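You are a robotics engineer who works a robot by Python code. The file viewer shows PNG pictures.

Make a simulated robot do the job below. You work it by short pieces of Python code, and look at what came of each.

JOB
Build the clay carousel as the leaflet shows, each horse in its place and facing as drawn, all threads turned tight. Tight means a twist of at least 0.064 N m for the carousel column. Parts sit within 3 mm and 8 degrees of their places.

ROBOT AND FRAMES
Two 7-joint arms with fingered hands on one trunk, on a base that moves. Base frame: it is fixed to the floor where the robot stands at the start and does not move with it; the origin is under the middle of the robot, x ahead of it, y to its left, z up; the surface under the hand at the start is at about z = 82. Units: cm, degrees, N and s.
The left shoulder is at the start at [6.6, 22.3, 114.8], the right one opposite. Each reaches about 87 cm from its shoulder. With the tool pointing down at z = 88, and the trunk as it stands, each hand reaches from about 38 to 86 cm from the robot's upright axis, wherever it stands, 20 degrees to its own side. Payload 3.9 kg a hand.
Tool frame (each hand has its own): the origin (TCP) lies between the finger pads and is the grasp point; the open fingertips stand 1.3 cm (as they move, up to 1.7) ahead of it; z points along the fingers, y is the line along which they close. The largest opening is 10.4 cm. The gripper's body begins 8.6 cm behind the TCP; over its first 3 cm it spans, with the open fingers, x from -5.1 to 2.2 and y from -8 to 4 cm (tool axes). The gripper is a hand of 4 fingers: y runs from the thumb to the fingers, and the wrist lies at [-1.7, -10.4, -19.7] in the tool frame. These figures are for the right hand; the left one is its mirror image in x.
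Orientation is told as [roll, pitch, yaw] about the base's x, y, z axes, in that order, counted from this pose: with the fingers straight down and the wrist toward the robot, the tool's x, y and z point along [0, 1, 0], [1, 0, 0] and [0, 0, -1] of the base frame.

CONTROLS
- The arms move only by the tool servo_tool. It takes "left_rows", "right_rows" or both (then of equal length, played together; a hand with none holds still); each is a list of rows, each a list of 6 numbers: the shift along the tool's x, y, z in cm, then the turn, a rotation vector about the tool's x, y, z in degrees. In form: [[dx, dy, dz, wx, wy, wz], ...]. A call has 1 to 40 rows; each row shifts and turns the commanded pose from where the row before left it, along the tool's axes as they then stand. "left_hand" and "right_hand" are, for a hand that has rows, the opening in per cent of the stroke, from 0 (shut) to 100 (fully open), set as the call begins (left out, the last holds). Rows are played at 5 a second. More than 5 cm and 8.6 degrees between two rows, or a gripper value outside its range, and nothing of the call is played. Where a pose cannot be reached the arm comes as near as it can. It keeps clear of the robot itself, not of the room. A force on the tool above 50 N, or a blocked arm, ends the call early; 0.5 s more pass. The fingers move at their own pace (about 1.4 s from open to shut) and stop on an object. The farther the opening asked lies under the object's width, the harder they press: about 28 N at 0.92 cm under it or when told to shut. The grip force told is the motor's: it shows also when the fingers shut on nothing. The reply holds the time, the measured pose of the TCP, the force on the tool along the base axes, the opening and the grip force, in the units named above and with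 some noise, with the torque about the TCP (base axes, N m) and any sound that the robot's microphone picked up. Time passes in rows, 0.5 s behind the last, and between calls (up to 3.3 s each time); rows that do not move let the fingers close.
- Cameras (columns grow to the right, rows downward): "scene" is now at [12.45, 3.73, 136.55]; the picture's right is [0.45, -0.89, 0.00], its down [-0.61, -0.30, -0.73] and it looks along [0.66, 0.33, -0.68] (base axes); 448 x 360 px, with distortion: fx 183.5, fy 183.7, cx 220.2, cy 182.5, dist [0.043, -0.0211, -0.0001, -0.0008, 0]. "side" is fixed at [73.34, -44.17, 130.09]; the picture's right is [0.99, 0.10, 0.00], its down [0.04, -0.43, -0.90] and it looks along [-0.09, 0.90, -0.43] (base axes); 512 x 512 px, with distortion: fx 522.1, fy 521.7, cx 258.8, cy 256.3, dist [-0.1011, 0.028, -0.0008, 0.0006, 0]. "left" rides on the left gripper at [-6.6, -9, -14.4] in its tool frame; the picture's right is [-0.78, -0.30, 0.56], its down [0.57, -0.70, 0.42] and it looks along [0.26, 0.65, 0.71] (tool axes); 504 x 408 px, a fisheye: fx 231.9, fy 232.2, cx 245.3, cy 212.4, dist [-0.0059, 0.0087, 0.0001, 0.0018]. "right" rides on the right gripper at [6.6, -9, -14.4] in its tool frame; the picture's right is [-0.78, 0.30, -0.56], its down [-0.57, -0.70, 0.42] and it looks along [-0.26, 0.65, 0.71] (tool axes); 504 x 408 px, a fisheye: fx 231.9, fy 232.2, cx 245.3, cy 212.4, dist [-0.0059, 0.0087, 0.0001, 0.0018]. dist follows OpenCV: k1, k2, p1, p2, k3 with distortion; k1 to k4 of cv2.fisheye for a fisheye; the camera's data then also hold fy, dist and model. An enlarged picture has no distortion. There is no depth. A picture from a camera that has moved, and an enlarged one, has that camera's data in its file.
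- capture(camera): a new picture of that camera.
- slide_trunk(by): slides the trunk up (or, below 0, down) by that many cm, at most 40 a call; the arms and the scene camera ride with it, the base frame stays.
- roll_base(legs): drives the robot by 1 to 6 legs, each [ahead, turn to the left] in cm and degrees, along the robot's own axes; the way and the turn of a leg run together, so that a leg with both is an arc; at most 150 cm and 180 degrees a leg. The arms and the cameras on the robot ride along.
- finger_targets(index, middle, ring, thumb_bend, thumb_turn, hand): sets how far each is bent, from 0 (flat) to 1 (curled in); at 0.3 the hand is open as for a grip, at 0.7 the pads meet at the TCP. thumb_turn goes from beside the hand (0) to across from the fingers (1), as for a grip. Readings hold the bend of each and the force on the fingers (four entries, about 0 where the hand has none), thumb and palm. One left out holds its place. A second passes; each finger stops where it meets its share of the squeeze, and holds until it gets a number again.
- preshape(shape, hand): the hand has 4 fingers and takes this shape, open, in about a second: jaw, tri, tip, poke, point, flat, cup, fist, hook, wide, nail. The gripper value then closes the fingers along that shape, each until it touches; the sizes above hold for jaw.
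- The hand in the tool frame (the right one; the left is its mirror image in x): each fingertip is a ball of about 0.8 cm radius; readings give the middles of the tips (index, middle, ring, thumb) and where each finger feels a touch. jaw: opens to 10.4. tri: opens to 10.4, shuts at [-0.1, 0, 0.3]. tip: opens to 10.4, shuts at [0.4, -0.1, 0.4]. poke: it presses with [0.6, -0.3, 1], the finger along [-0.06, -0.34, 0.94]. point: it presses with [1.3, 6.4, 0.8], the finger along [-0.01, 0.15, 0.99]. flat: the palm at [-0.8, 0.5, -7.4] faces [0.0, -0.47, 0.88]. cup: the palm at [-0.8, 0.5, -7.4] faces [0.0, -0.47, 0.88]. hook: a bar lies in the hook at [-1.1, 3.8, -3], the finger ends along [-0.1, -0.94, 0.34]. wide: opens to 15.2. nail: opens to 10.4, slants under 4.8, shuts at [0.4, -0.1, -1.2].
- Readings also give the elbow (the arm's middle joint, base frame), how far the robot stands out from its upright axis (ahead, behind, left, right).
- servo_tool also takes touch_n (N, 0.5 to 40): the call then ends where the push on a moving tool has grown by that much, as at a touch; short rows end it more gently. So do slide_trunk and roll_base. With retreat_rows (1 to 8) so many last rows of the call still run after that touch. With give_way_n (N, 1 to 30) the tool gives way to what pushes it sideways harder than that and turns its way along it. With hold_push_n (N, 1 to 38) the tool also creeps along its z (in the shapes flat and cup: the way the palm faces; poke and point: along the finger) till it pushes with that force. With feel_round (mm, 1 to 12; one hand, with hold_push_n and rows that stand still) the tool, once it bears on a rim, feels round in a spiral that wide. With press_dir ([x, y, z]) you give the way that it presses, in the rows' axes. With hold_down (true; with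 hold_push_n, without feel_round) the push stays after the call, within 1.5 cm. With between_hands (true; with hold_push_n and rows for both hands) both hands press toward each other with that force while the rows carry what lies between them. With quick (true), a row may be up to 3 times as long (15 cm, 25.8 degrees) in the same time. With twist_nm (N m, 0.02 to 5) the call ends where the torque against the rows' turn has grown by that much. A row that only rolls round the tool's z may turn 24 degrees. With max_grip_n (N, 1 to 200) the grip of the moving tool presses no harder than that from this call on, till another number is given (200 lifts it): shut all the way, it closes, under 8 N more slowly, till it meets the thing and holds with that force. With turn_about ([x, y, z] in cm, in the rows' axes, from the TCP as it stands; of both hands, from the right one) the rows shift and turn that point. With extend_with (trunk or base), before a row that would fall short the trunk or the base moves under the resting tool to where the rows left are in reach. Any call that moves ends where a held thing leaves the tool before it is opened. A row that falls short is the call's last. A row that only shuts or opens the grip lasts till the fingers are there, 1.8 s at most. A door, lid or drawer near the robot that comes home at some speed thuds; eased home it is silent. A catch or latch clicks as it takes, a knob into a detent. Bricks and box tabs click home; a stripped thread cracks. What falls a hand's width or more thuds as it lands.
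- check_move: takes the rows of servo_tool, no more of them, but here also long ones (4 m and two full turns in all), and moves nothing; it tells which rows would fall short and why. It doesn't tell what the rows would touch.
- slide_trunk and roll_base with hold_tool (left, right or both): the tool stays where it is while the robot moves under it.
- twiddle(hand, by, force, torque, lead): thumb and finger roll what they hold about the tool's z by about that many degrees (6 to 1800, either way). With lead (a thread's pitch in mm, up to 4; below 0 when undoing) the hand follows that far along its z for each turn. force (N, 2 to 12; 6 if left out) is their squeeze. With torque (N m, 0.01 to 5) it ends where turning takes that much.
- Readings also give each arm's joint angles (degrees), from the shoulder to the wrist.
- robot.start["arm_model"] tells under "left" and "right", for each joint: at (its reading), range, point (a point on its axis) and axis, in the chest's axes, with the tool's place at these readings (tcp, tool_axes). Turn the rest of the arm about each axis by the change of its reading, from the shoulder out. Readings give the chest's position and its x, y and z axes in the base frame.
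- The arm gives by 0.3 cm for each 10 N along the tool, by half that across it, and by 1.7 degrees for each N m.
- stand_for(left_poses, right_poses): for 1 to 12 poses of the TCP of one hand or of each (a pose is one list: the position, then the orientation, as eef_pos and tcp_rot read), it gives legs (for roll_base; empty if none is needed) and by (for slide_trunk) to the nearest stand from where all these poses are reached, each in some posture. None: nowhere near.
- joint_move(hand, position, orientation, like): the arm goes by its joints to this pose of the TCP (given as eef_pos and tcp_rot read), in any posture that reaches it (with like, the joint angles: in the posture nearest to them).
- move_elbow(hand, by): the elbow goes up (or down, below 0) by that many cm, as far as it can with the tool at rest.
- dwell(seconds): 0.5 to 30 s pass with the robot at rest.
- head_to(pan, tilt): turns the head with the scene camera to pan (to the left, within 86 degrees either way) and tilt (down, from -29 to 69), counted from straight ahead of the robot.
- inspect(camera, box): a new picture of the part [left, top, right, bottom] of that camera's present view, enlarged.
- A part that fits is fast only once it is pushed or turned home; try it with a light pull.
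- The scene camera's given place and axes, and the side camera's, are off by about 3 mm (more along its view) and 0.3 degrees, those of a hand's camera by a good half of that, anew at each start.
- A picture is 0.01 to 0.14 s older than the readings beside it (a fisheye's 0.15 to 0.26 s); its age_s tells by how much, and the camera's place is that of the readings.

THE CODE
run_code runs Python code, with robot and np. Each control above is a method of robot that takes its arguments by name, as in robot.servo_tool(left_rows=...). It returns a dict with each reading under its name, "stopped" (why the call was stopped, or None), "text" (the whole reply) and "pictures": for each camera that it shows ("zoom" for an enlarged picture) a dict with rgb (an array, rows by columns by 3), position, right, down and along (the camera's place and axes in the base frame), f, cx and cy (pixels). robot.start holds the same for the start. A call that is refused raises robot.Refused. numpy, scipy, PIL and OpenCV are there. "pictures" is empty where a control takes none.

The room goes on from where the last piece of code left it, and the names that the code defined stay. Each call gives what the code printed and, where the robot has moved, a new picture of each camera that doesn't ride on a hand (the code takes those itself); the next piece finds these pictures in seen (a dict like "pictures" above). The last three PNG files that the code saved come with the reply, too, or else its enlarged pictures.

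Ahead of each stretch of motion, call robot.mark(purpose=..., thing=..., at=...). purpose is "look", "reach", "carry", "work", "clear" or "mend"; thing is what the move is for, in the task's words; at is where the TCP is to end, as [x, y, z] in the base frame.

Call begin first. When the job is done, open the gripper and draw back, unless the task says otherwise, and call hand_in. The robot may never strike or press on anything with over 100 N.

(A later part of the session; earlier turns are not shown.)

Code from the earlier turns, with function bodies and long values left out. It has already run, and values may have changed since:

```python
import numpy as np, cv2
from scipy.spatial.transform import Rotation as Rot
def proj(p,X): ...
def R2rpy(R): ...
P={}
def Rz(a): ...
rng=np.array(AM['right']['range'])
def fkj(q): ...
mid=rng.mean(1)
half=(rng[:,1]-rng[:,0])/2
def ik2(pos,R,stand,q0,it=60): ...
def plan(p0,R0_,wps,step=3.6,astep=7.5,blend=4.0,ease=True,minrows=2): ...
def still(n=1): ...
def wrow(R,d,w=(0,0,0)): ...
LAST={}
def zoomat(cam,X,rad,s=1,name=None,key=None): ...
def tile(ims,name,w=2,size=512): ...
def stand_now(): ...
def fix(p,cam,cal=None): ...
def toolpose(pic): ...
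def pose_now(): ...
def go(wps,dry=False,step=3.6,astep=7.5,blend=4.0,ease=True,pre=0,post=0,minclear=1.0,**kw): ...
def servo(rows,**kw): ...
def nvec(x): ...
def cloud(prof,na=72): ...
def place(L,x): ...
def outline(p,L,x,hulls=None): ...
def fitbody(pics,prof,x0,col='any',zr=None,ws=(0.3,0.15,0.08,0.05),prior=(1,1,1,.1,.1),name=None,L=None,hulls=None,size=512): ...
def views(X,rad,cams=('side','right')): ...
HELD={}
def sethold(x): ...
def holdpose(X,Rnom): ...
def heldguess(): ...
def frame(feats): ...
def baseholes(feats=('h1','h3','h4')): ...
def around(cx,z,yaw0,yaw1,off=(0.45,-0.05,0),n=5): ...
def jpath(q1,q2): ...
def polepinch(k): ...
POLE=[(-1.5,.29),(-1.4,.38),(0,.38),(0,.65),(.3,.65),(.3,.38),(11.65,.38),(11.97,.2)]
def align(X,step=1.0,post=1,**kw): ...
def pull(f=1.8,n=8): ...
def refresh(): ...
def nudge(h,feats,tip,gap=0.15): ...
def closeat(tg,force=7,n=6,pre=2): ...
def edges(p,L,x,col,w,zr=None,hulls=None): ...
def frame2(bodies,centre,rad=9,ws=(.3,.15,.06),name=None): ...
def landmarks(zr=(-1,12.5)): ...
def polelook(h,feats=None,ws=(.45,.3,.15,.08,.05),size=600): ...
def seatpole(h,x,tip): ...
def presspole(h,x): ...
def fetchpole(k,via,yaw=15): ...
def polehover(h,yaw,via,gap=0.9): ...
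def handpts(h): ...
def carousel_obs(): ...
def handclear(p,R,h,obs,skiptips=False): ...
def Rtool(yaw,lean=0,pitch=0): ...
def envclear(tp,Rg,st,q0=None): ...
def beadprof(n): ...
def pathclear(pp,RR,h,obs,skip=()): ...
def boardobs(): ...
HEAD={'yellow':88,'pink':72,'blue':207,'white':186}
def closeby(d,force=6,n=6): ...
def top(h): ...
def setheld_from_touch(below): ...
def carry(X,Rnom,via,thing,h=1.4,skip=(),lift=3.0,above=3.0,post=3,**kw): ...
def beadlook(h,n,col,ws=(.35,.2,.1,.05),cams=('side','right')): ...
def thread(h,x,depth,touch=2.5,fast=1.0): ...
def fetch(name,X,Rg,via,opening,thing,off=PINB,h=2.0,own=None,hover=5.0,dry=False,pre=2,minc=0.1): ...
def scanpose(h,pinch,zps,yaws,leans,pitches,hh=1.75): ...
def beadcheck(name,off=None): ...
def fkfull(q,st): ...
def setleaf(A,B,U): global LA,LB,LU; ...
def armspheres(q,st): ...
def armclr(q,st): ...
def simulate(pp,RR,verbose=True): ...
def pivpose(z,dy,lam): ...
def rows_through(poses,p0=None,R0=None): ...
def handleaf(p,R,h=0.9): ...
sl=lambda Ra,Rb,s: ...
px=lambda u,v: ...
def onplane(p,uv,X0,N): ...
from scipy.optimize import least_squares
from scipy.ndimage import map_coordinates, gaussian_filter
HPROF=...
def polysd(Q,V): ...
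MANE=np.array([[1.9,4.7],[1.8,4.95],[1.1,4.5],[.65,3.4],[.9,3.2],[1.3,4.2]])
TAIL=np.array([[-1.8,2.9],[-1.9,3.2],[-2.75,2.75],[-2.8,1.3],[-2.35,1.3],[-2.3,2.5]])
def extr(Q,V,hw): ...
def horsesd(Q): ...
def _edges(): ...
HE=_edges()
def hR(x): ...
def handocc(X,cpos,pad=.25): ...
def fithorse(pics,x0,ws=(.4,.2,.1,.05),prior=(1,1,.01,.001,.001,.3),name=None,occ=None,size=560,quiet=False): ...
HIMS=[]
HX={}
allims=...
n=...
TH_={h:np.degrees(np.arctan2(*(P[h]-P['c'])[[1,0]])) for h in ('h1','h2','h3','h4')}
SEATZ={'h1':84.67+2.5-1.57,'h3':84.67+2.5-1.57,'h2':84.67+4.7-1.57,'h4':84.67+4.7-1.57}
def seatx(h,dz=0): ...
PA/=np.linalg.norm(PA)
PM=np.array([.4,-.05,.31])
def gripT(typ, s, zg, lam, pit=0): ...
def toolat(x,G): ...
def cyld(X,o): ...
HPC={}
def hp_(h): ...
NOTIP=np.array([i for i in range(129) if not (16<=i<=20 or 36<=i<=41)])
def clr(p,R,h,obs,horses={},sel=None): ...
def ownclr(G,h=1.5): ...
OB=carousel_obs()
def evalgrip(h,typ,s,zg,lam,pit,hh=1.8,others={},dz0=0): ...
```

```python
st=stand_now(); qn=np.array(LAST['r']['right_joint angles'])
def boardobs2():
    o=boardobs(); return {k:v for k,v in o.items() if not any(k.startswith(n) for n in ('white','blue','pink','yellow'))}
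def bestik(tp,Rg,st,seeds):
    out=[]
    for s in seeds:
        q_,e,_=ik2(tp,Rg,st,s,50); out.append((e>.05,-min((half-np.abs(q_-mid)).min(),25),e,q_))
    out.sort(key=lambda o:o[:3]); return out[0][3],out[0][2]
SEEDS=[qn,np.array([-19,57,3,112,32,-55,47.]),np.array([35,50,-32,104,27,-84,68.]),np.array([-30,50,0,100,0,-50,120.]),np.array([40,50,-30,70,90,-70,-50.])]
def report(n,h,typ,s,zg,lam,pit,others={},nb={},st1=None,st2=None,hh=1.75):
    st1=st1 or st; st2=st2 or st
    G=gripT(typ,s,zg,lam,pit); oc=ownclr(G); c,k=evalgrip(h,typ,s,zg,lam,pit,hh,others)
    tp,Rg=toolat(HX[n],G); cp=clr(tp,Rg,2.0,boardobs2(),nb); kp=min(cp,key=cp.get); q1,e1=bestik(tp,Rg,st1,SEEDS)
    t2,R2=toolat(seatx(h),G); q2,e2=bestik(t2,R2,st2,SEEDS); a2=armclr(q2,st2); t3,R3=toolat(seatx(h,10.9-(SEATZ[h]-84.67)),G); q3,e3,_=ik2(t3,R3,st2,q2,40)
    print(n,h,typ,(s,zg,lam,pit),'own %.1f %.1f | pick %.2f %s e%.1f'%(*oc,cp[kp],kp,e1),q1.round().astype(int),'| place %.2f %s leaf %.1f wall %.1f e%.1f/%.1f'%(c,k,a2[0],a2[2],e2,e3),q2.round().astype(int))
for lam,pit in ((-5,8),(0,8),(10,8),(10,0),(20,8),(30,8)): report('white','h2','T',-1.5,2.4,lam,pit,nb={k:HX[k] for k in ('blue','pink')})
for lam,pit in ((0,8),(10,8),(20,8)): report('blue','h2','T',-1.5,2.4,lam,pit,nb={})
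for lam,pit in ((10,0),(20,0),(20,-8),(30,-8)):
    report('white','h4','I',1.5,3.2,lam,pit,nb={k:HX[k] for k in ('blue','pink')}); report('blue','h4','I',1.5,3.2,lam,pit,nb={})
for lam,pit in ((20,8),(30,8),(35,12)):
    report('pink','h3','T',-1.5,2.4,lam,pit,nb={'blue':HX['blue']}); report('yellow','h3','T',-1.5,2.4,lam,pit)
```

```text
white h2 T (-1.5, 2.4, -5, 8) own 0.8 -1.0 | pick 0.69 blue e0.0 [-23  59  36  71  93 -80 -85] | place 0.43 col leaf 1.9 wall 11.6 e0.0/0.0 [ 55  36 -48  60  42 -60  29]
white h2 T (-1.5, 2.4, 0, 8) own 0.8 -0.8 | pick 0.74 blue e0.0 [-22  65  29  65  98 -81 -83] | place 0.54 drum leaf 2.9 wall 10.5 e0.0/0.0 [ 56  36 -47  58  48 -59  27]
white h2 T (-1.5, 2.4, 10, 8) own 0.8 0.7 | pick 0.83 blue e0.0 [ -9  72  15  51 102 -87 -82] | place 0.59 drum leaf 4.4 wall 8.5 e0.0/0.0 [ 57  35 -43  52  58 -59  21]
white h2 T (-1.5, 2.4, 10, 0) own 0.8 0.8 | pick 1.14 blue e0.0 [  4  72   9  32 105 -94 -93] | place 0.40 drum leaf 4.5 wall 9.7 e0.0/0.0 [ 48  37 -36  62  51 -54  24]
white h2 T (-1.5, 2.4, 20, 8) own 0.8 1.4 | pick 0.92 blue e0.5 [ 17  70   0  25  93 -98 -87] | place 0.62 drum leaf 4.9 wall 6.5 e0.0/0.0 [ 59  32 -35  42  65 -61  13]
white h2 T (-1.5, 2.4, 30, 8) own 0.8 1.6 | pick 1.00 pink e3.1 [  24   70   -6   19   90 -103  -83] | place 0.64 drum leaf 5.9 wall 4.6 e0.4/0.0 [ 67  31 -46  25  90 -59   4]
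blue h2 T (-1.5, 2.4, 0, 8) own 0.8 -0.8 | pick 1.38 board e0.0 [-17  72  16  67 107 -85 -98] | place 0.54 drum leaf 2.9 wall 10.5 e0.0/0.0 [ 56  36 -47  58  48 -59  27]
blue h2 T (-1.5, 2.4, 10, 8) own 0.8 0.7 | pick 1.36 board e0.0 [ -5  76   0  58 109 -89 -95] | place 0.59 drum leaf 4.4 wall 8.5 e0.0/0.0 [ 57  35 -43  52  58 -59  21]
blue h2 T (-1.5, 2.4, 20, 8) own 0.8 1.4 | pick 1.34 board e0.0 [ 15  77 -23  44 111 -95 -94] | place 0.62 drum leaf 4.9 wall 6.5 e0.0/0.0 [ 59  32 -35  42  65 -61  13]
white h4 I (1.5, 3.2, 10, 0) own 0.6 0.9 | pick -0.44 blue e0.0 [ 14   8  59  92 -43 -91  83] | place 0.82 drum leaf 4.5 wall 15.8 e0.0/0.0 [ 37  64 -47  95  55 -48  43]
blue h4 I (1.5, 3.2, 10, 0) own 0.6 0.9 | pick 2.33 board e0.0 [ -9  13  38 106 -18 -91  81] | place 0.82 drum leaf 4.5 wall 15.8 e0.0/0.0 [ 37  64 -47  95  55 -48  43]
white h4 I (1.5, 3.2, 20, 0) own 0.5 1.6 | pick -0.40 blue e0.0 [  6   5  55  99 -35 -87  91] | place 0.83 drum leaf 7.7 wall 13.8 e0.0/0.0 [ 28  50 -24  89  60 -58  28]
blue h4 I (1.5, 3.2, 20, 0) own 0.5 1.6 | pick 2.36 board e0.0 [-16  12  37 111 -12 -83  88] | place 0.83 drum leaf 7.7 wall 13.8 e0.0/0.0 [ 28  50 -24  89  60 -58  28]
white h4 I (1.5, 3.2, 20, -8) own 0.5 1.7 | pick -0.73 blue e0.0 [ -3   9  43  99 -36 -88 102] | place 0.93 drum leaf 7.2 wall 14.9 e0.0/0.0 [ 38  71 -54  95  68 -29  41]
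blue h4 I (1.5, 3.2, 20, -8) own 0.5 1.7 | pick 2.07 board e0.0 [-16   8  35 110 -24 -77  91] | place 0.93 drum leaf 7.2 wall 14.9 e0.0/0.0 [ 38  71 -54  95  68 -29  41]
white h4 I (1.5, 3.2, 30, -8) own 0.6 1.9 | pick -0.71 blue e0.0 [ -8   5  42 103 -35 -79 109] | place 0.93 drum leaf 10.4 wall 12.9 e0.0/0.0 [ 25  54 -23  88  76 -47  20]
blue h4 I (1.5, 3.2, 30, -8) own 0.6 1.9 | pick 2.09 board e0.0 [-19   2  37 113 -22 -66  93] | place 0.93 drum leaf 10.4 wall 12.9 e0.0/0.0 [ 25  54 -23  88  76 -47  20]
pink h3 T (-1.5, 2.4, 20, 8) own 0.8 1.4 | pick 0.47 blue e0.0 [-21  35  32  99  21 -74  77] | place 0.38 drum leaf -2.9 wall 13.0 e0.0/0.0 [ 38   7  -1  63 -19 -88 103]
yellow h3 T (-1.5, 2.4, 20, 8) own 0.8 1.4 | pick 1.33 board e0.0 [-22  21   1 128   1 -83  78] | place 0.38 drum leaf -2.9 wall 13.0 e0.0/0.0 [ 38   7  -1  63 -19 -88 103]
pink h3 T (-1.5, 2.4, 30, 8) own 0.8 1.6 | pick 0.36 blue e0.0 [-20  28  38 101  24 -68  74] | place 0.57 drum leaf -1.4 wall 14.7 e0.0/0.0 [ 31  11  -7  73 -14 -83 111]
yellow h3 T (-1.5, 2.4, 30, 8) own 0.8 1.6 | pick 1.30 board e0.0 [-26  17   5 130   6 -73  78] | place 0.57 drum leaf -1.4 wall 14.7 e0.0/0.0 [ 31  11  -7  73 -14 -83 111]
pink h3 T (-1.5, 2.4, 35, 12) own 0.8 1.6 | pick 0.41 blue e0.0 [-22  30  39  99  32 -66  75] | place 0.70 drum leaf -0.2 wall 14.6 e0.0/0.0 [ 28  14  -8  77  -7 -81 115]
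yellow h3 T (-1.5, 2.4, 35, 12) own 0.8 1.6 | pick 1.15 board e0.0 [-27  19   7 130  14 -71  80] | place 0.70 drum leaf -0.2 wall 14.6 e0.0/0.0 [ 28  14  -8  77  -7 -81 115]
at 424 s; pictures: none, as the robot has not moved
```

```python
def ik3(pos,R,stand,q0,j,val,it=40):
    c=np.array([stand[0],stand[1],114.73+stand[3]]); Rc=Rz(stand[2]); pl=Rc.T@(np.array(pos)-c); Rl=Rc.T@R; q=np.array(q0,float); q[j]=val
    fr=[i for i in range(7) if i!=j]
    for i in range(it):
        p,Rr,pts,J=fkj(q); e=np.r_[pl-p,20*cv2.Rodrigues(Rl@Rr.T)[0].ravel()]
        if np.linalg.norm(e)<.005: break
        Jf=J[:,fr]; dq=Jf.T@np.linalg.solve(Jf@Jf.T+1e-4*np.eye(6),e); dq*=min(1,20/max(1e-9,np.abs(dq).max())); q[fr]+=dq
        q=np.clip(q,rng[:,0]+1,rng[:,1]-1)
    return q,np.linalg.norm(e)
def flip(q):
    q=np.array(q,float); q[4]+=180 if q[4]<0 else -180; q[5]*=-1; q[6]+=180 if q[6]<0 else -180; return np.clip(q,rng[:,0]+2,rng[:,1]-2)
def scanarm(tp,Rg,st,seeds,j3=(-100,-80,-60,-45,-30,-15,0,15,30,50)):
    out=[]
    for br,s in seeds.items():
        for v in j3:
            q_,e=ik3(tp,Rg,st,s,2,v)
            if e<.05:
                a_=armclr(q_,st); el=fkfull(q_,st)[0][3]; out.append((br,round(a_[0],1),a_[1],round(a_[2],1),int((half-np.abs(q_-mid)).min()),q_.round().astype(int).tolist(),el.round().astype(int).tolist()))
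    return out
for lam,pit in ((20,8),(30,8)):
    tp,Rg=toolat(seatx('h3'),gripT('T',-1.5,2.4,lam,pit)); s0=np.array([31,11,-7,73,-14,-83,111.])
    for stt in (st,(st[0],st[1],20,8.2),(st[0],st[1],65,8.2),(st[0],st[1],44.2,22)):
        print('h3',lam,pit,np.round(stt[2:]))
        for o in sorted(scanarm(tp,Rg,stt,{'B':s0,'A':flip(s0)}),key=lambda o:-o[1])[:4]: print('    ',*o)
```

```text
h3 20 8 [44.  8.]
     A 2.3 fore 13.0 6 [37, 10, 15, 72, 158, 90, -95] [38, 34, 102]
     B 2.2 fore 13.0 20 [76, 53, -100, 80, 63, -68, 151] [50, 29, 123]
     B 1.8 fore 13.0 26 [63, 52, -80, 78, 52, -77, 145] [50, 27, 118]
     B 1.5 fore 13.0 30 [52, 46, -60, 76, 39, -84, 137] [48, 27, 112]
h3 20 8 [20.  8.]
h3 20 8 [65.  8.]
     B 3.2 fore 13.0 13 [66, 87, -100, 100, 60, -64, 159] [53, 30, 127]
     B 3.0 fore 13.0 16 [50, 87, -80, 99, 56, -69, 156] [53, 29, 124]
     B 2.7 fore 13.0 20 [35, 83, -60, 98, 52, -74, 152] [52, 27, 121]
     B 2.5 fore 13.0 24 [24, 78, -45, 97, 47, -79, 148] [52, 26, 117]
h3 20 8 [44. 22.]
     A 2.3 fore 13.0 8 [38, 9, 15, 47, 156, 68, -85] [38, 34, 116]
     B 1.7 fore 13.0 21 [63, 36, -100, 54, 58, -57, 150] [47, 33, 127]
     A 0.9 fore 13.0 21 [39, 2, 30, 50, 143, 65, -91] [36, 36, 116]
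     B 0.7 fore 13.0 28 [53, 34, -80, 52, 44, -63, 144] [45, 32, 123]
h3 30 8 [44.  8.]
     A 3.5 fore 14.7 2 [30, 9, 15, 80, 161, 83, -90] [36, 32, 100]
     B 2.0 fore 14.7 24 [47, 50, -60, 83, 33, -77, 147] [48, 24, 112]
     B 1.9 fore 14.7 15 [60, 57, -80, 86, 44, -70, 156] [50, 24, 117]
     B 1.7 fore 14.7 8 [74, 58, -100, 87, 52, -63, 164] [51, 26, 122]
h3 30 8 [20.  8.]
     A 3.2 fore 14.7 2 [61, -5, 0, 35, 162, 67, -80] [37, 30, 111]
     A 2.2 fore 14.7 12 [59, -11, 15, 39, 148, 67, -86] [35, 32, 110]
     A 1.2 fore 14.7 6 [60, -17, 30, 42, 135, 64, -91] [33, 33, 110]
     B -0.9 fore 14.7 31 [72, 9, -80, 42, 44, -64, 138] [40, 28, 114]
h3 30 8 [65.  8.]
     B 2.2 fore 14.7 3 [45, 90, -80, 104, 46, -62, 169] [52, 27, 124]
     B 2.2 fore 14.7 19 [9, 73, -30, 100, 34, -76, 152] [50, 23, 114]
     B 2.1 fore 14.7 7 [29, 87, -60, 103, 44, -66, 164] [52, 25, 121]
     B 2.1 fore 14.7 12 [18, 82, -45, 102, 40, -71, 160] [51, 24, 118]
h3 30 8 [44. 22.]
     A 2.5 fore 14.7 5 [30, 8, 15, 57, 158, 62, -82] [36, 32, 114]
     A 1.0 fore 14.7 17 [32, -1, 30, 59, 147, 58, -90] [33, 35, 113]
     B 0.9 fore 14.7 5 [60, 41, -100, 63, 44, -52, 166] [48, 30, 127]
     B 0.4 fore 14.7 14 [49, 39, -80, 61, 34, -58, 157] [46, 28, 123]
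at 424 s; pictures: none, as the robot has not moved
```

```python
s0=np.array([50,50,-60,50,110,-80,-80.])
for lam,pit,dz in ((10,8,1.5),(20,8,.5),(20,15,0),(30,12,0),(12,15,.7)):
    G=gripT('T',-1.5,2.4,lam,pit); tp,Rg=toolat(seatx('h1',dz),G)
    print('h1',lam,pit,dz,evalgrip('h1','T',-1.5,2.4,lam,pit,1.75,{'w':seatx('h2')},dz),np.round(ownclr(G),1),R2rpy(Rg).round())
    for stt in ((st[0],st[1],44.2,8.2),(st[0],st[1],65,8.2),(st[0],st[1],78,8.2)):
        for o in sorted(scanarm(tp,Rg,stt,{'B':s0,'A':flip(s0)}),key=lambda o:-min(o[1],6)-min(o[4],20)/10)[:2]: print('    ',stt[2:],*o)
```

```text
h1 10 8 1.5 (np.float64(0.4416020255267612), 'drum') [0.8 0.7] [  8.   8. 135.]
     (65, 8.2) B 8.3 elbow 5.5 32 [67, 64, -80, 49, 131, -75, -78] [51, 41, 122]
     (65, 8.2) B 6.9 elbow 5.4 35 [57, 63, -60, 51, 117, -79, -74] [51, 40, 119]
     (78, 8.2) B 10.7 elbow 5.5 24 [56, 86, -80, 62, 140, -69, -81] [52, 42, 125]
     (78, 8.2) B 9.6 elbow 5.5 33 [43, 85, -60, 63, 131, -72, -77] [52, 41, 123]
h1 20 8 0.5 (np.float64(0.16857976884007841), 'w') [0.8 1.4] [ 18.  11. 136.]
     (78, 8.2) B 6.2 elbow 3.6 12 [66, 72, -100, 39, 151, -81, -84] [50, 49, 123]
     (78, 8.2) B 5.0 elbow 3.5 26 [58, 74, -80, 43, 138, -83, -79] [50, 47, 121]
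h1 20 15 0 (np.float64(0.5875967189382215), 'w') [0.8 1.2] [ 16.  18. 135.]
     (65, 8.2) B 2.4 elbow 5.5 22 [69, 47, -80, 24, 123, -86, -77] [47, 48, 119]
     (65, 8.2) B 1.4 elbow 5.4 26 [64, 47, -60, 29, 105, -89, -73] [47, 47, 118]
     (78, 8.2) B 7.9 elbow 5.5 21 [68, 75, -100, 50, 142, -74, -76] [50, 48, 124]
     (78, 8.2) B 6.5 elbow 5.4 33 [58, 77, -80, 53, 130, -77, -72] [51, 46, 122]
h1 30 12 0 (np.float64(0.02221656340401479), 'w') [0.8 1.5] [ 27.  17. 136.]
h1 12 15 0.7 (np.float64(0.573596668276203), 'drum') [0.8 1. ] [  8.  15. 135.]
     (65, 8.2) B 9.4 elbow 7.1 26 [76, 62, -100, 51, 138, -69, -76] [50, 43, 124]
     (65, 8.2) B 8.0 elbow 7.0 41 [67, 63, -80, 53, 123, -73, -71] [51, 41, 122]
     (78, 8.2) B 11.7 elbow 7.1 23 [70, 85, -100, 65, 140, -64, -77] [51, 44, 127]
     (78, 8.2) B 10.5 elbow 7.1 33 [57, 86, -80, 67, 131, -67, -73] [52, 42, 125]
at 424 s; pictures: none, as the robot has not moved
```

```python
PLACED={}; ONBOARD=['white','blue','pink','yellow']
def allhorses(skip=()):
    o={k:HX[k] for k in ONBOARD if k not in skip}; o.update({k:v for k,v in PLACED.items() if k not in skip}); return o
def allobs(): 
    o={**boardobs2(),**carousel_obs()}
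    for h,n in (('h1',2.5),('h3',2.5),('h2',4.7),('h4',4.7)): o['bead'+h]=(P[h],.75,84.67,84.67+n)
    o['base']=(P['c'],8.6,82,84.67); return o
def pathclr(pp,RR,h,skip=(),held=None,verbose=True):
    w={}; obs={k:v for k,v in allobs().items() if k not in skip}; hs=allhorses(skip); wh={}
    for i in range(len(pp)-1):
        for s in (0,.5,1):
            p=pp[i]*(1-s)+pp[i+1]*s; R=RR[i] if s<.5 else RR[i+1]
            for k,v in clr(p,R,h,obs,hs).items(): w[k]=min(w.get(k,99),v)
            w['leaflet']=min(w.get('leaflet',99),handleaf(p,R,h)[0])
            if held is not None:
                X=p+held@R.T
                for k,o in obs.items(): wh[k]=min(wh.get(k,99),cyld(X,o).min())
                for k,x in hs.items():
                    if np.linalg.norm(x[:3]-p)<14: wh[k]=min(wh.get(k,99),horsesd((X-x[:3])@hR(x)).min())
    ks=sorted(w,key=w.get)[:3]
    if verbose: print('   hand clearance',{k:round(float(w[k]),2) for k in ks},'held',{k:round(float(wh[k]),2) for k in sorted(wh,key=wh.get)[:3]})
    return w[ks[0]]
def drygo(wps,h,skip=(),step=3.4,astep=7.5,blend=2.5,held=None,p0=None,R0=None):
    p,R=pose_now() if p0 is None else (p0,R0)
    rows,pp,RR=plan(p,R,wps,step,astep,blend); pathclr(pp,RR,h,skip,held); simulate(pp,RR)
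    if p0 is None: print('  ',len(rows),'rows;',robot.check_move(right_rows=rows[:40])['text'][:300].split('\n')[0])
    return rows,pp,RR
p,R=pose_now()
G=gripT('T',-1.5,2.4,8,5); tp,Rg=toolat(HX['white'],G); print(tp,R2rpy(Rg),evalgrip('h2','T',-1.5,2.4,8,5,1.75),evalgrip('h2','T',-1.5,2.4,8,0,1.75))
wps=[(p+[4,-3,0.5],R),(np.array([50,42,95.]),sl(R,Rg,.15)),(np.array([64,14,97.]),sl(R,Rg,.9)),(tp+[0,0,6],Rg),(tp,Rg)]
rows,pp,RR=drygo(wps,2.0)
print(pathclr(pp[3:],RR[3:],2.0,skip=('white',)))
```

```text
[69.7   1.33 85.57] [ 6.99  4.76 82.53] (np.float64(0.5085941614552479), 'drum') (np.float64(0.2999104675419848), 'col')
   hand clearance {'leaflet': -0.5, 'white': 0.45, 'blue': 0.93} held {}
   sim: leaflet arm 5.4 (j7) hand -3.0 wall 14.1 margin 21 [ -8.  67.  24.  50.  95. -91. -84.] elb [ 39.   2. 112.]
   22 rows; every row is in reach
   hand clearance {'blue': 0.93, 'board': 1.48, 'pink': 1.84} held {}
0.9333536777019696
at 424 s; pictures: scene, side
```

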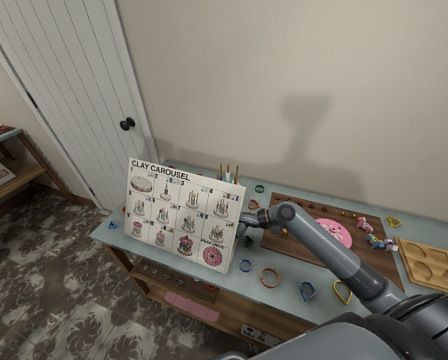

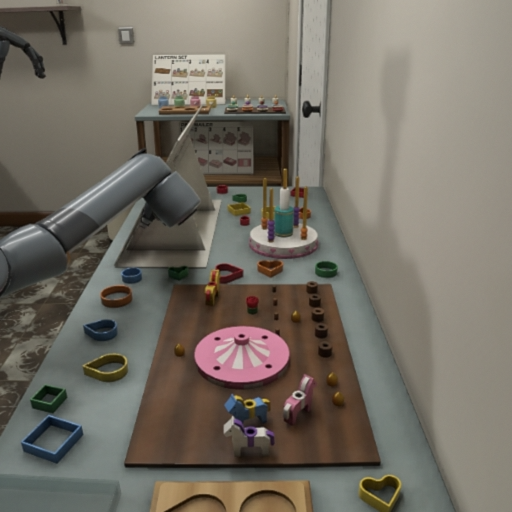

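```python
def hcheck(n,G,name='a'):
    q=zoomat('right',HX[n][:3]+[0,0,2.5],4.2); fq=fix(q,'right')
    x=fithorse([fq],HX[n],ws=(.3,.15,.08),prior=(1,1,.001,.001,.001,.2)); i1=HIMS[0]
    x2=fithorse(views(HX[n][:3]+[0,0,2.5],4.2,('side',)),HX[n],ws=(.15,.08),prior=(1,1,.001,.001,.001,.2)); i2=HIMS[0]
    p,R=toolpose(q); tp,Rg=toolat(x,G); d=tp-p
    print('   to go',d,'turn',np.degrees(Rot.from_matrix(Rg@R.T).as_rotvec()).round(1),'| by side',toolat(x2,G)[0]-pose_now()[0])
    tile([i1,i2],name,size=560,w=2); return d,x
wps[-1]=(tp+[0,0,2.1],Rg)
rows,pp,RR=plan(p,R,wps,3.4,7.5,2.5)
robot.mark(purpose='reach',thing='white horse',at=list(map(float,tp)))
r=servo(rows+still(2),right_hand=27)
d,xw=hcheck('white',G)
```

```text
stop: None | t 429.4 | pos [69.94  1.25 87.41] rot [ 6.9  4.7 82.8] | F [-0.5 -0.5  0.1] M [-0.03 -0.02  0.01] | w 2.76 gf 0.0
   q [ -8.6  66.8  27.4  51.9  93.6 -93.1 -83.1] elb [ 39.4    2.21 112.84] chest z 123.01 ff [0.1, 0.0, 0.0, 0.1, 0.0, 0.0]
   >> right joints allow a turn about the tool's z of: [180.0, -10.0]
   >> stops so far: 1
   now [69.96  1.25 87.44] [ 6.86  4.71 82.82]
   horse [67.9   0.99 82.92] tilt [-0.  0.] head 187.8 n [375] med 0.006
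   horse [67.77  1.11 82.92] tilt [-0.  0.] head 187.6 n [293] med 0.006
   to go [-0.15 -0.04 -1.89] turn [-0.   0.2 -0.2] | by side [-0.26  0.08 -1.86]
at 429 s; pictures: scene, side, a.png
```

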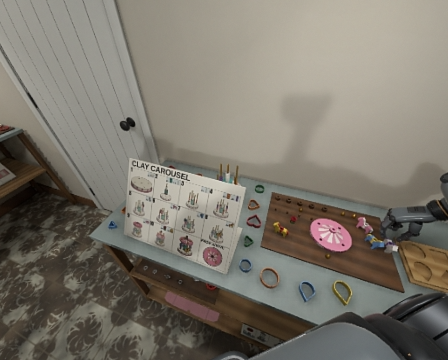

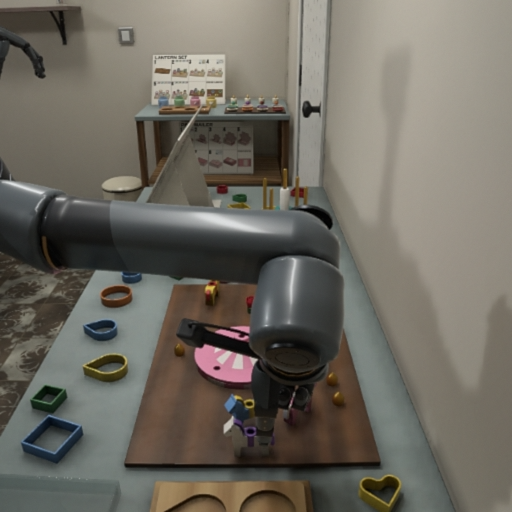

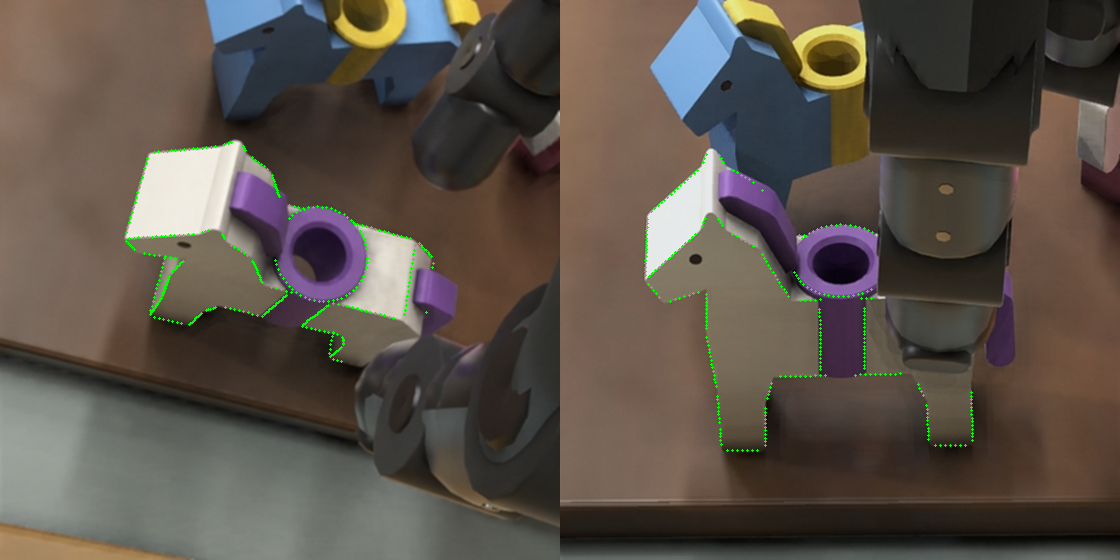

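```python
p,R=pose_now(); dd=np.array([-.2,0,-1.88])
r=servo([wrow(R,dd*.6),wrow(R,dd*.4)])
r=servo(still(6),right_hand=0,max_grip_n=7); print(r['right_fingertips'],r.get('right_touch'))
def sethorse(x):
    p,R=pose_now(); HELD['Rh']=R.T@hR(x); HELD['th']=R.T@(x[:3]-p)
    Gm=(-HELD['Rh'].T@HELD['th'],HELD['Rh'].T); HELD['G']=Gm
    t=LAST['r']['right_fingertips']; ti,tt=[Gm[0]+Gm[1]@np.array(t[i]) for i in (0,3)]
    print('   in horse frame: index',ti.round(2),'thumb',tt.round(2),'tool z',Gm[1][:,2].round(2))
def horseguess():
    p,R=pose_now(); Rh=R@HELD['Rh']; n=Rh[:,2]; x=np.r_[p+R@HELD['th'],n[0]/n[2],n[1]/n[2],0]
    Rr=hR(x).T@Rh; x[5]=np.arctan2(Rr[1,0],Rr[0,0]); return x
x=fithorse(views(HX['white'][:3]+[0,0,2.5],4.2,('side','right')),HX['white'],ws=(.3,.15,.08),prior=(1,1,1,.1,.1,.2),name='a'); sethorse(x)
```

```text
stop: None | t 430.2 | pos [69.54  1.45 85.72] rot [ 6.9  4.7 82.8] | F [ 0.  -0.6 -0.2] M [-0.03  0.02  0.02] | w 2.76 gf 0.1
   q [ -7.8  65.4  26.3  50.6  92.8 -91.9 -84.5] elb [ 39.69   2.05 111.95] chest z 123.01 ff [0.0, 0.0, 0.0, 0.0, 0.0, 0.1]
   >> right joints allow a turn about the tool's z of: [190.0, -10.0]
   >> stops so far: 1
   now [69.61  1.41 85.76] [ 6.91  4.71 82.79]
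stop: None | t 432.3 | pos [69.58  1.46 85.69] rot [ 6.9  4.7 82.8] | F [-0.9 -0.9 -0.2] M [0.   0.   0.01] | w 0.93 gf 7.1
   q [ -7.7  65.4  26.2  50.5  92.7 -91.8 -84.6] elb [ 39.69   2.05 111.95] chest z 123.01 ff [6.3, 0.1, 0.1, 0.0, 6.4, 0.0]
   >> right joints allow a turn about the tool's z of: [190.0, -10.0]
   >> stops so far: 1
   now [69.65  1.42 85.73] [ 6.9   4.71 82.8 ]
[[0.76, 0.96, 0.4], [-1.1, -0.25, -5.51], [-2.95, -0.53, -6.24], [-0.1, -1.48, 0.29]] [[0.64, 0.49, 0.41], None, None, [0.14, -0.85, 0.17]]
   horse [67.88  0.73 83.33] tilt [0. 0.] head 192.8 n [247, 282] med 0.022
   in horse frame: index [-1.44 -1.43  2.02] thumb [-1.43  1.15  2.22] tool z [ 0.14  0.04 -0.99]
at 432 s; pictures: scene, side, a.png
```

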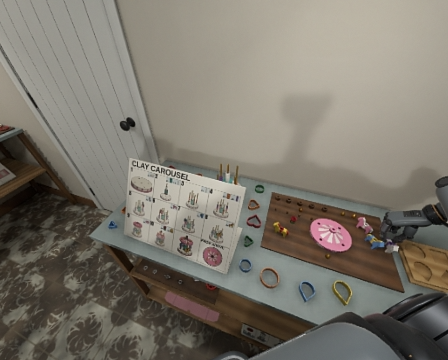

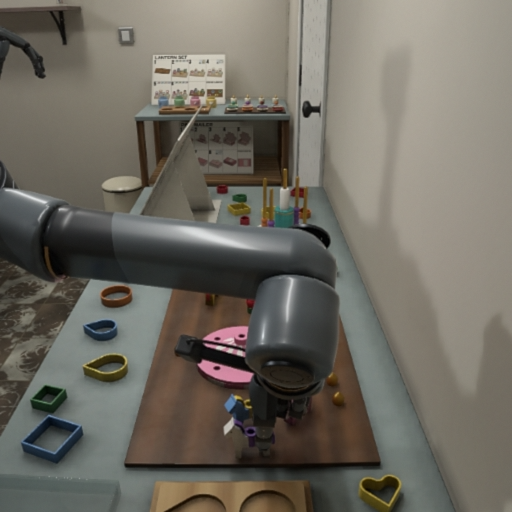

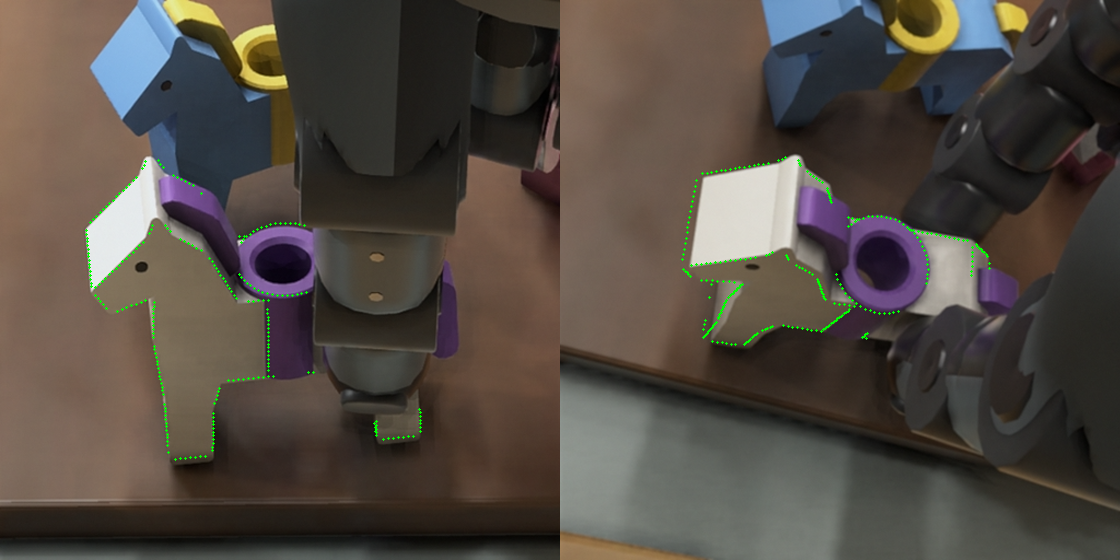

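```python
def hR(x):
    n=np.array([x[3],x[4],1.]); n/=np.linalg.norm(n); ax_=np.array([-n[1],n[0],0]); s=np.linalg.norm(ax_)
    return Rot.from_rotvec(ax_*(np.arctan2(s,n[2])/s if s>1e-12 else 1)).as_matrix()@Rz(np.degrees(x[5]))
x0=HX['white'].copy(); x0[5]+=np.radians(6); x0[1]-=.15
vs=views(HX['white'][:3]+[0,0,2.5],4.2,('side','right'))
x=fithorse(vs,x0,ws=(.3,.2,.12,.06),prior=(.5,.5,.05,.1,.1,.2),name='a'); sethorse(x)
```

```text
horse [67.87  0.62 83.31] tilt [0.6 2.7] head 194.3 n [243, 278] med 0.016
   in horse frame: index [-1.47 -1.41  2.13] thumb [-1.39  1.18  2.22] tool z [ 0.12 -0.01 -0.99]
at 432 s; pictures: a.png
```

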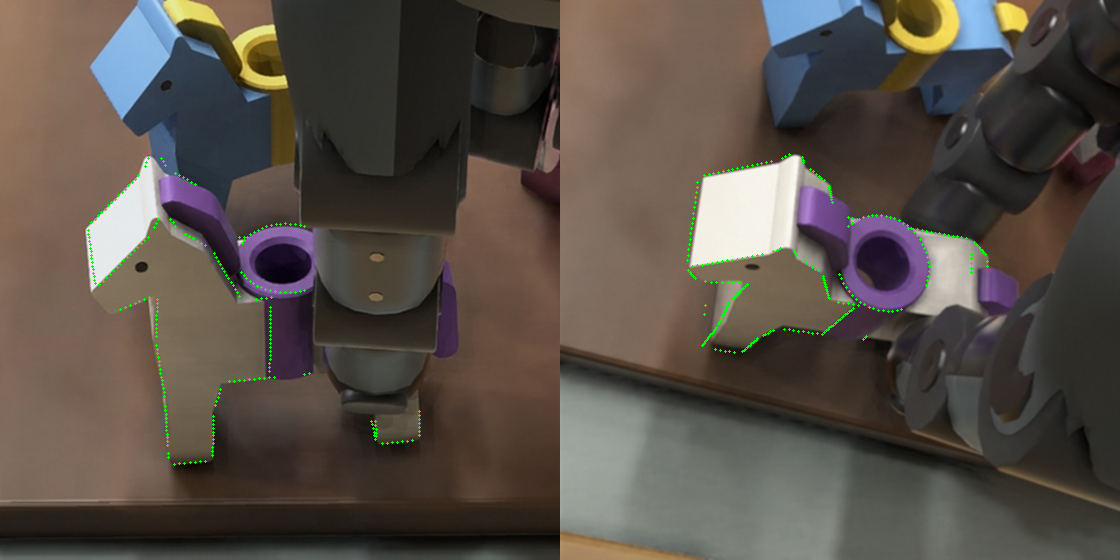

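```python
ims=[]
for v in vs:
    x0=HX['white'].copy(); x0[5]+=np.radians(7); x0[1]-=.2
    xx=fithorse([v],x0,ws=(.35,.25,.15,.08,.05),prior=(.5,.5,.003,.1,.1,.2)); sethorse(xx); ims+=HIMS
tile(ims,'a',size=560,w=2)
```

```text
horse [67.85  0.99 82.92] tilt [-1.   2.2] head 192.6 n [256] med 0.007
   in horse frame: index [-1.43 -1.08  2.46] thumb [-1.42  1.51  2.56] tool z [ 0.15 -0.   -0.99]
   horse [68.07  0.86 82.92] tilt [-0.8  1.7] head 193.6 n [279] med 0.003
   in horse frame: index [-1.27 -1.25  2.46] thumb [-1.22  1.34  2.58] tool z [ 0.15  0.   -0.99]
at 432 s; pictures: a.png
```

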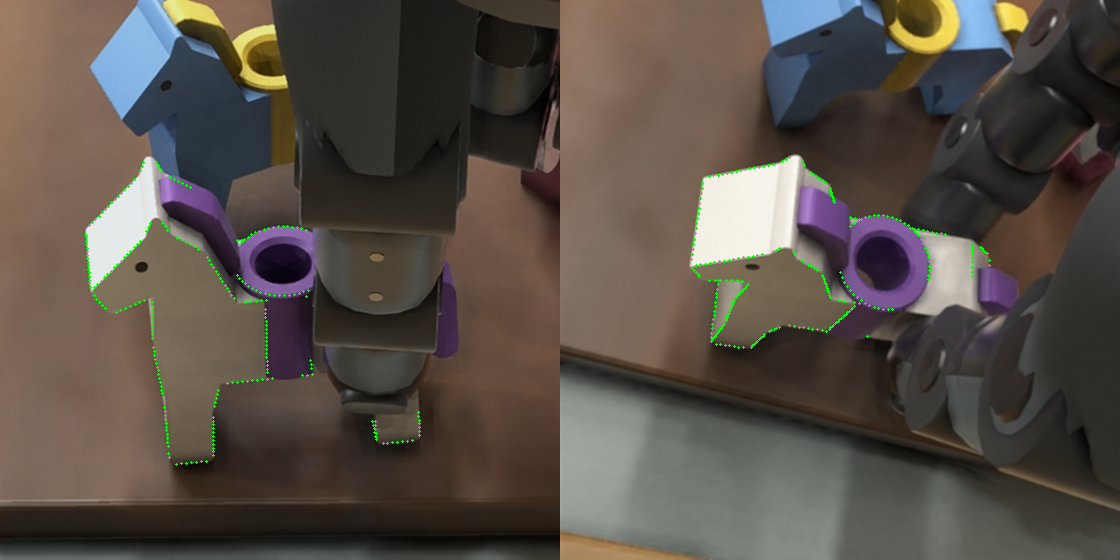

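```python
PA=np.array([.82,2.5,.11]); PA/=np.linalg.norm(PA); PM=np.array([.36,-.15,.34])
def horsepts():
    Q=np.array([[s,y,z] for s,z in list(HPROF)+[(-2.8,1.3),(-2.75,2.75),(0,1.57),(1.6,0),(-1.7,0)] for y in (-.7,.7)])
    return HELD['th']+Q@HELD['Rh'].T
def pitched(G,pit,lam=0):
    m=G[0]+G[1]@PM; a_=G[1]@PA; a_[2]=0; a_/=np.linalg.norm(a_); xg=np.cross(a_,[0,0,-1.])
    Rp=Rot.from_rotvec(xg*np.radians(pit)).as_matrix()@Rot.from_rotvec(a_*np.radians(lam)).as_matrix()
    return m+Rp@(G[0]-m),Rp@G[1]
def downclr(h,G,hh,dzs=(0,.7,1.5,3,5,7)):
    out=[]
    for dz in dzs:
        c=clr(*toolat(seatx(h,dz),G),hh,{k:v for k,v in allobs().items() if k in OB or k.startswith('bead')},dict(PLACED)); k=min(c,key=c.get); out.append('%.1f: %.2f %s'%(dz,c[k],k))
    print('   ',' | '.join(out))
Gm=HELD['G']
for pit in (0,4,8): print(pit); downclr('h2',pitched(Gm,pit),1.3); downclr('h2',pitched(Gm,pit),1.65)
ONBOARD.remove('white'); HELD['name']='white horse'
p,R=pose_now()
def hover(h,gap): return seatx(h,top(h)[2]+gap-1.57-SEATZ[h])
tp,Rt=toolat(hover('h2',.6),Gm); print(tp,R2rpy(Rt))
wps=[(p+[0,0,3.5],R),(p+[-1,6,10],sl(R,Rt,.1)),(np.array([72.5,48,101.5]),sl(R,Rt,.8)),(tp+[0.6,-2.5,2.2],Rt),(tp+[0,0,1.8],Rt),(tp,Rt)]
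rows,pp,RR=drygo(wps,1.3,held=horsepts(),step=3.4,blend=1.5)
```

```text
0
    0.0: 0.41 h2 | 0.7: 0.41 h2 | 1.5: 0.41 h2 | 3.0: 0.41 h2 | 5.0: 0.41 h2 | 7.0: 0.63 h2
    0.0: 0.46 col | 0.7: 0.58 h2 | 1.5: 0.58 h2 | 3.0: 0.58 h2 | 5.0: 0.58 h2 | 7.0: 0.79 h2
4
    0.0: 0.40 h2 | 0.7: 0.40 h2 | 1.5: 0.40 h2 | 3.0: 0.40 h2 | 5.0: 0.40 h2 | 7.0: 0.67 h2
    0.0: 0.57 h2 | 0.7: 0.57 h2 | 1.5: 0.57 h2 | 3.0: 0.57 h2 | 5.0: 0.57 h2 | 7.0: 0.83 h2
8
    0.0: 0.39 h2 | 0.7: 0.39 h2 | 1.5: 0.39 h2 | 3.0: 0.39 h2 | 5.0: 0.39 h2 | 7.0: 0.71 h2
    0.0: 0.55 h2 | 0.7: 0.55 h2 | 1.5: 0.55 h2 | 3.0: 0.55 h2 | 5.0: 0.55 h2 | 7.0: 0.88 h2
[72.11 67.6  98.48] [ 7.91  3.17 39.93]
   hand clearance {'h2': 1.22, 'blue': 1.39, 'board': 1.69} held {'board': -0.02, 'h2': 0.62, 'pin': 0.63}
   sim: leaflet arm 5.9 (fore) hand 17.9 wall 4.6 margin 21 [ 54.  40. -35.  67.  48. -67.  33.] elb [ 48.  30. 113.]
   24 rows; every row is in reach
at 432 s; pictures: scene, side
```

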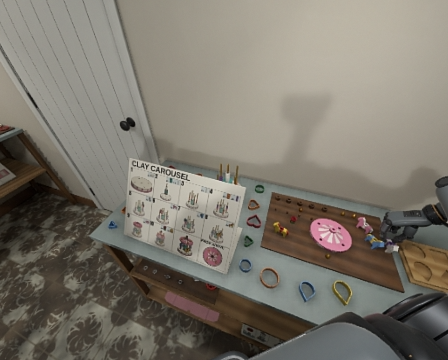

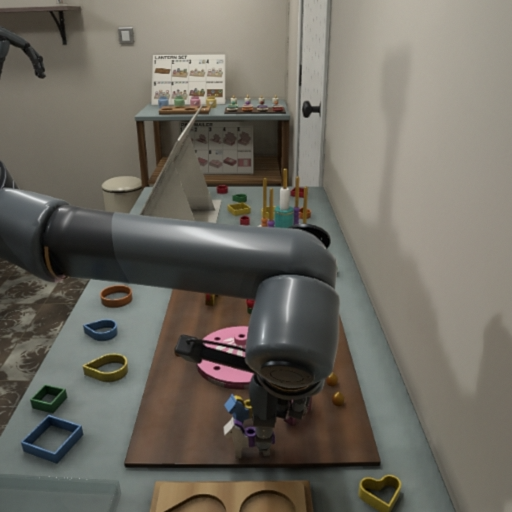

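```python
wps=[(p+[0,0,3.5],R),(p+[-1,6,10.5],sl(R,Rt,.1)),(np.array([72.5,48,103]),sl(R,Rt,.8)),(tp+[0.8,-3,4.8],Rt),(tp+[0,0,2.5],Rt),(tp,Rt)]
rows,pp,RR=drygo(wps,1.3,held=horsepts(),step=3.4,blend=1.5)
def lmarks():
    zr={h:((2.8 if h in('h1','h3') else 5.0) if not any(np.linalg.norm(x[:2]-P[h][:2])<1 for x in PLACED.values()) else 8.5,12.5) for h in ('h1','h2','h3','h4')}
    return [(POLE[2:],np.r_[P[h],0,0],'gold',zr[h]) for h in zr]+landmarks()[-2:]
def horselook(h,ws=(.35,.2,.1,.05),cams=('side','right'),frame=True):
    if frame: frame2(lmarks(),P['c']+[0,0,7],11)
    g=horseguess(); vs=views(g[:3]+[0,0,2],4.5,cams); x=fithorse(vs,g,ws=ws,prior=(.5,.5,.3,.1,.1,.2),name='a'); sethorse(x)
    b=x[:3]+hR(x)@[0,0,1.57]; print('   belly-poletop',(b-top(h)).round(2),'heading error %.1f'%((np.degrees(x[5])-TH_[h]-90+180)%360-180)); return x
robot.mark(purpose='carry',thing='white horse',at=list(map(float,tp)))
r=servo(rows+still(3)); print(r['right_fingertips'],r.get('right_touch'))
x=horselook('h2')
```

```text
hand clearance {'h2': 1.22, 'blue': 1.39, 'board': 1.69} held {'board': -0.02, 'h2': 0.68, 'pin': 1.15}
   sim: leaflet arm 6.1 (fore) hand 17.9 wall 4.4 margin 21 [ 54.  40. -37.  67.  49. -66.  34.] elb [ 48.  30. 113.]
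   25 rows; every row is in reach
stop: None | t 438.0 | pos [72.37 67.52 98.41] rot [ 7.9  3.3 39.9] | F [-0.1 -0.4 -0.3] M [ 0.02  0.01 -0.01] | w 0.93 gf 7.3
   q [ 54.4  40.  -36.1  66.6  48.8 -66.1  33.1] elb [ 47.94  29.81 113.42] chest z 123.03 ff [6.1, 0.0, 0.1, 0.0, 6.2, 0.1]
   >> right joints allow a turn about the tool's z of: [70.0, -50.0]
   >> stops so far: 1
   now [72.41 67.52 98.48] [ 7.87  3.3  39.9 ]
[[0.76, 0.96, 0.4], [-1.12, -0.26, -5.8], [-3.04, -0.42, -6.38], [-0.1, -1.48, 0.29]] [[0.61, 0.55, 0.36], None, None, [0.2, -0.81, 0.29]]
   frame2 [-0.09  0.02  0.06  0.07  0.07 -0.09] n [34, 51, 132, 97, 279, 65] med 0.013
   horse [70.94 68.3  95.62] tilt [-1.7  2.6] head 149.4 n [234, 282] med 0.009
   in horse frame: index [-1.33 -1.21  2.46] thumb [-1.34  1.38  2.53] tool z [ 0.19 -0.02 -0.98]
   belly-poletop [0.29 0.01 0.54] heading error -1.3
at 438 s; pictures: scene, side, a.png
```

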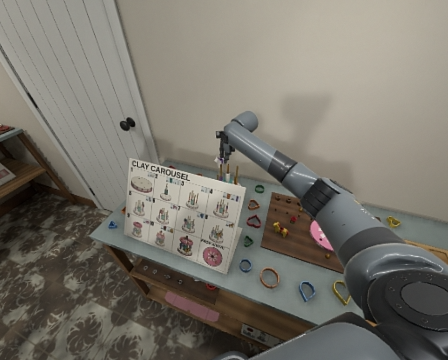

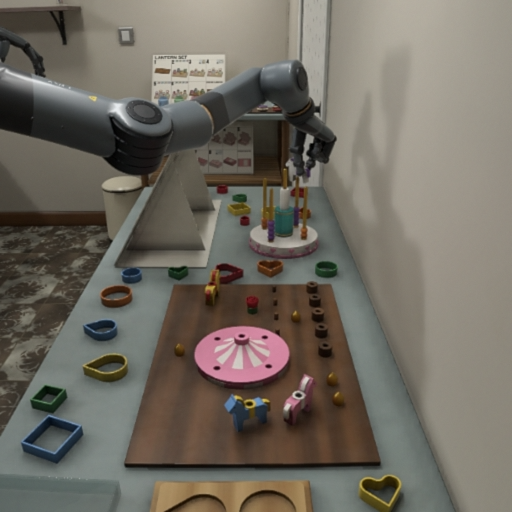

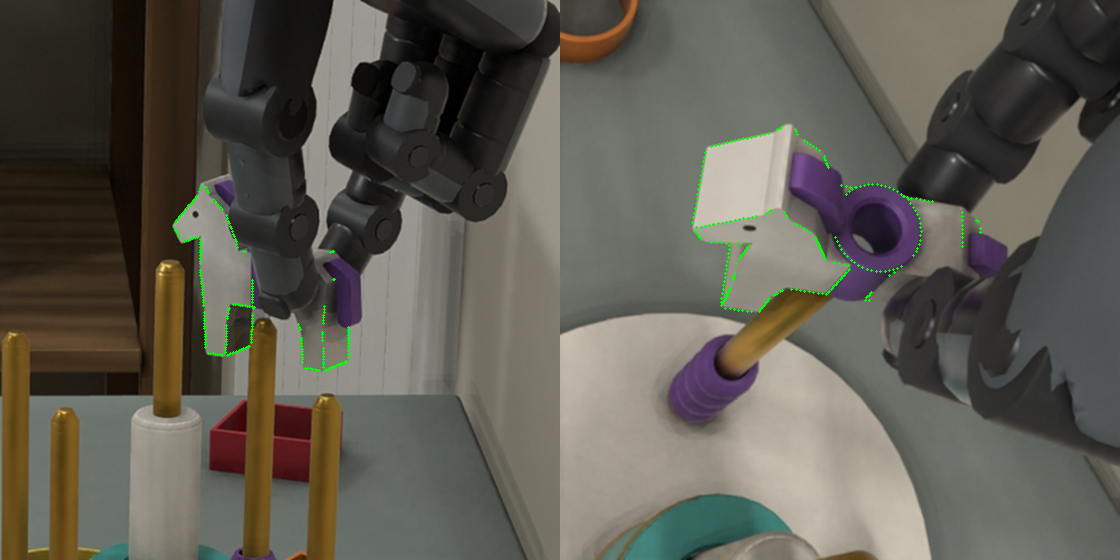

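```python
def halign(h,gap,gain=.85,post=2):
    p,R=pose_now(); tp,Rt=toolat(hover(h,gap),HELD['G']); tp[:2]=p[:2]+(tp[:2]-p[:2])*gain
    rows,pp,RR=plan(p,R,[(tp,Rt)],step=1.0,astep=3); return servo(rows+still(post))
r=halign('h2',.25)
x=horselook('h2',ws=(.2,.1,.05))
for pit in (0,4): downclr('h2',pitched(HELD['G'],pit),1.65)
```

```text
stop: None | t 439.1 | pos [71.99 67.38 98.13] rot [10.9  2.9 41.3] | F [ 0.3 -0.5 -0.3] M [0.   0.   0.02] | w 0.92 gf 7.3
   q [ 52.4  40.7 -34.2  68.1  51.2 -64.6  31.6] elb [ 47.76  29.21 112.71] chest z 123.03 ff [6.2, 0.1, 0.1, 0.0, 6.3, 0.1]
   >> right joints allow a turn about the tool's z of: [70.0, -50.0]
   >> stops so far: 1
   now [72.08 67.38 98.16] [10.9   2.85 41.31]
   frame2 [-0.13  0.04 -0.02  0.02 -0.02 -0.07] n [45, 39, 127, 88, 277, 66] med 0.013
   horse [70.45 68.23 95.38] tilt [-0.2 -0.2] head 150.5 n [234, 291] med 0.008
   in horse frame: index [-1.32 -1.23  2.44] thumb [-1.18  1.31  2.45] tool z [ 0.2  -0.01 -0.98]
   belly-poletop [-0.16 -0.13  0.31] heading error -0.2
    0.0: 0.58 col | 0.7: 0.68 h2 | 1.5: 0.68 h2 | 3.0: 0.68 h2 | 5.0: 0.68 h2 | 7.0: 0.85 h2
    0.0: 0.67 h2 | 0.7: 0.67 h2 | 1.5: 0.67 h2 | 3.0: 0.67 h2 | 5.0: 0.67 h2 | 7.0: 0.89 h2
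at 439 s; pictures: scene, side, a.png
```

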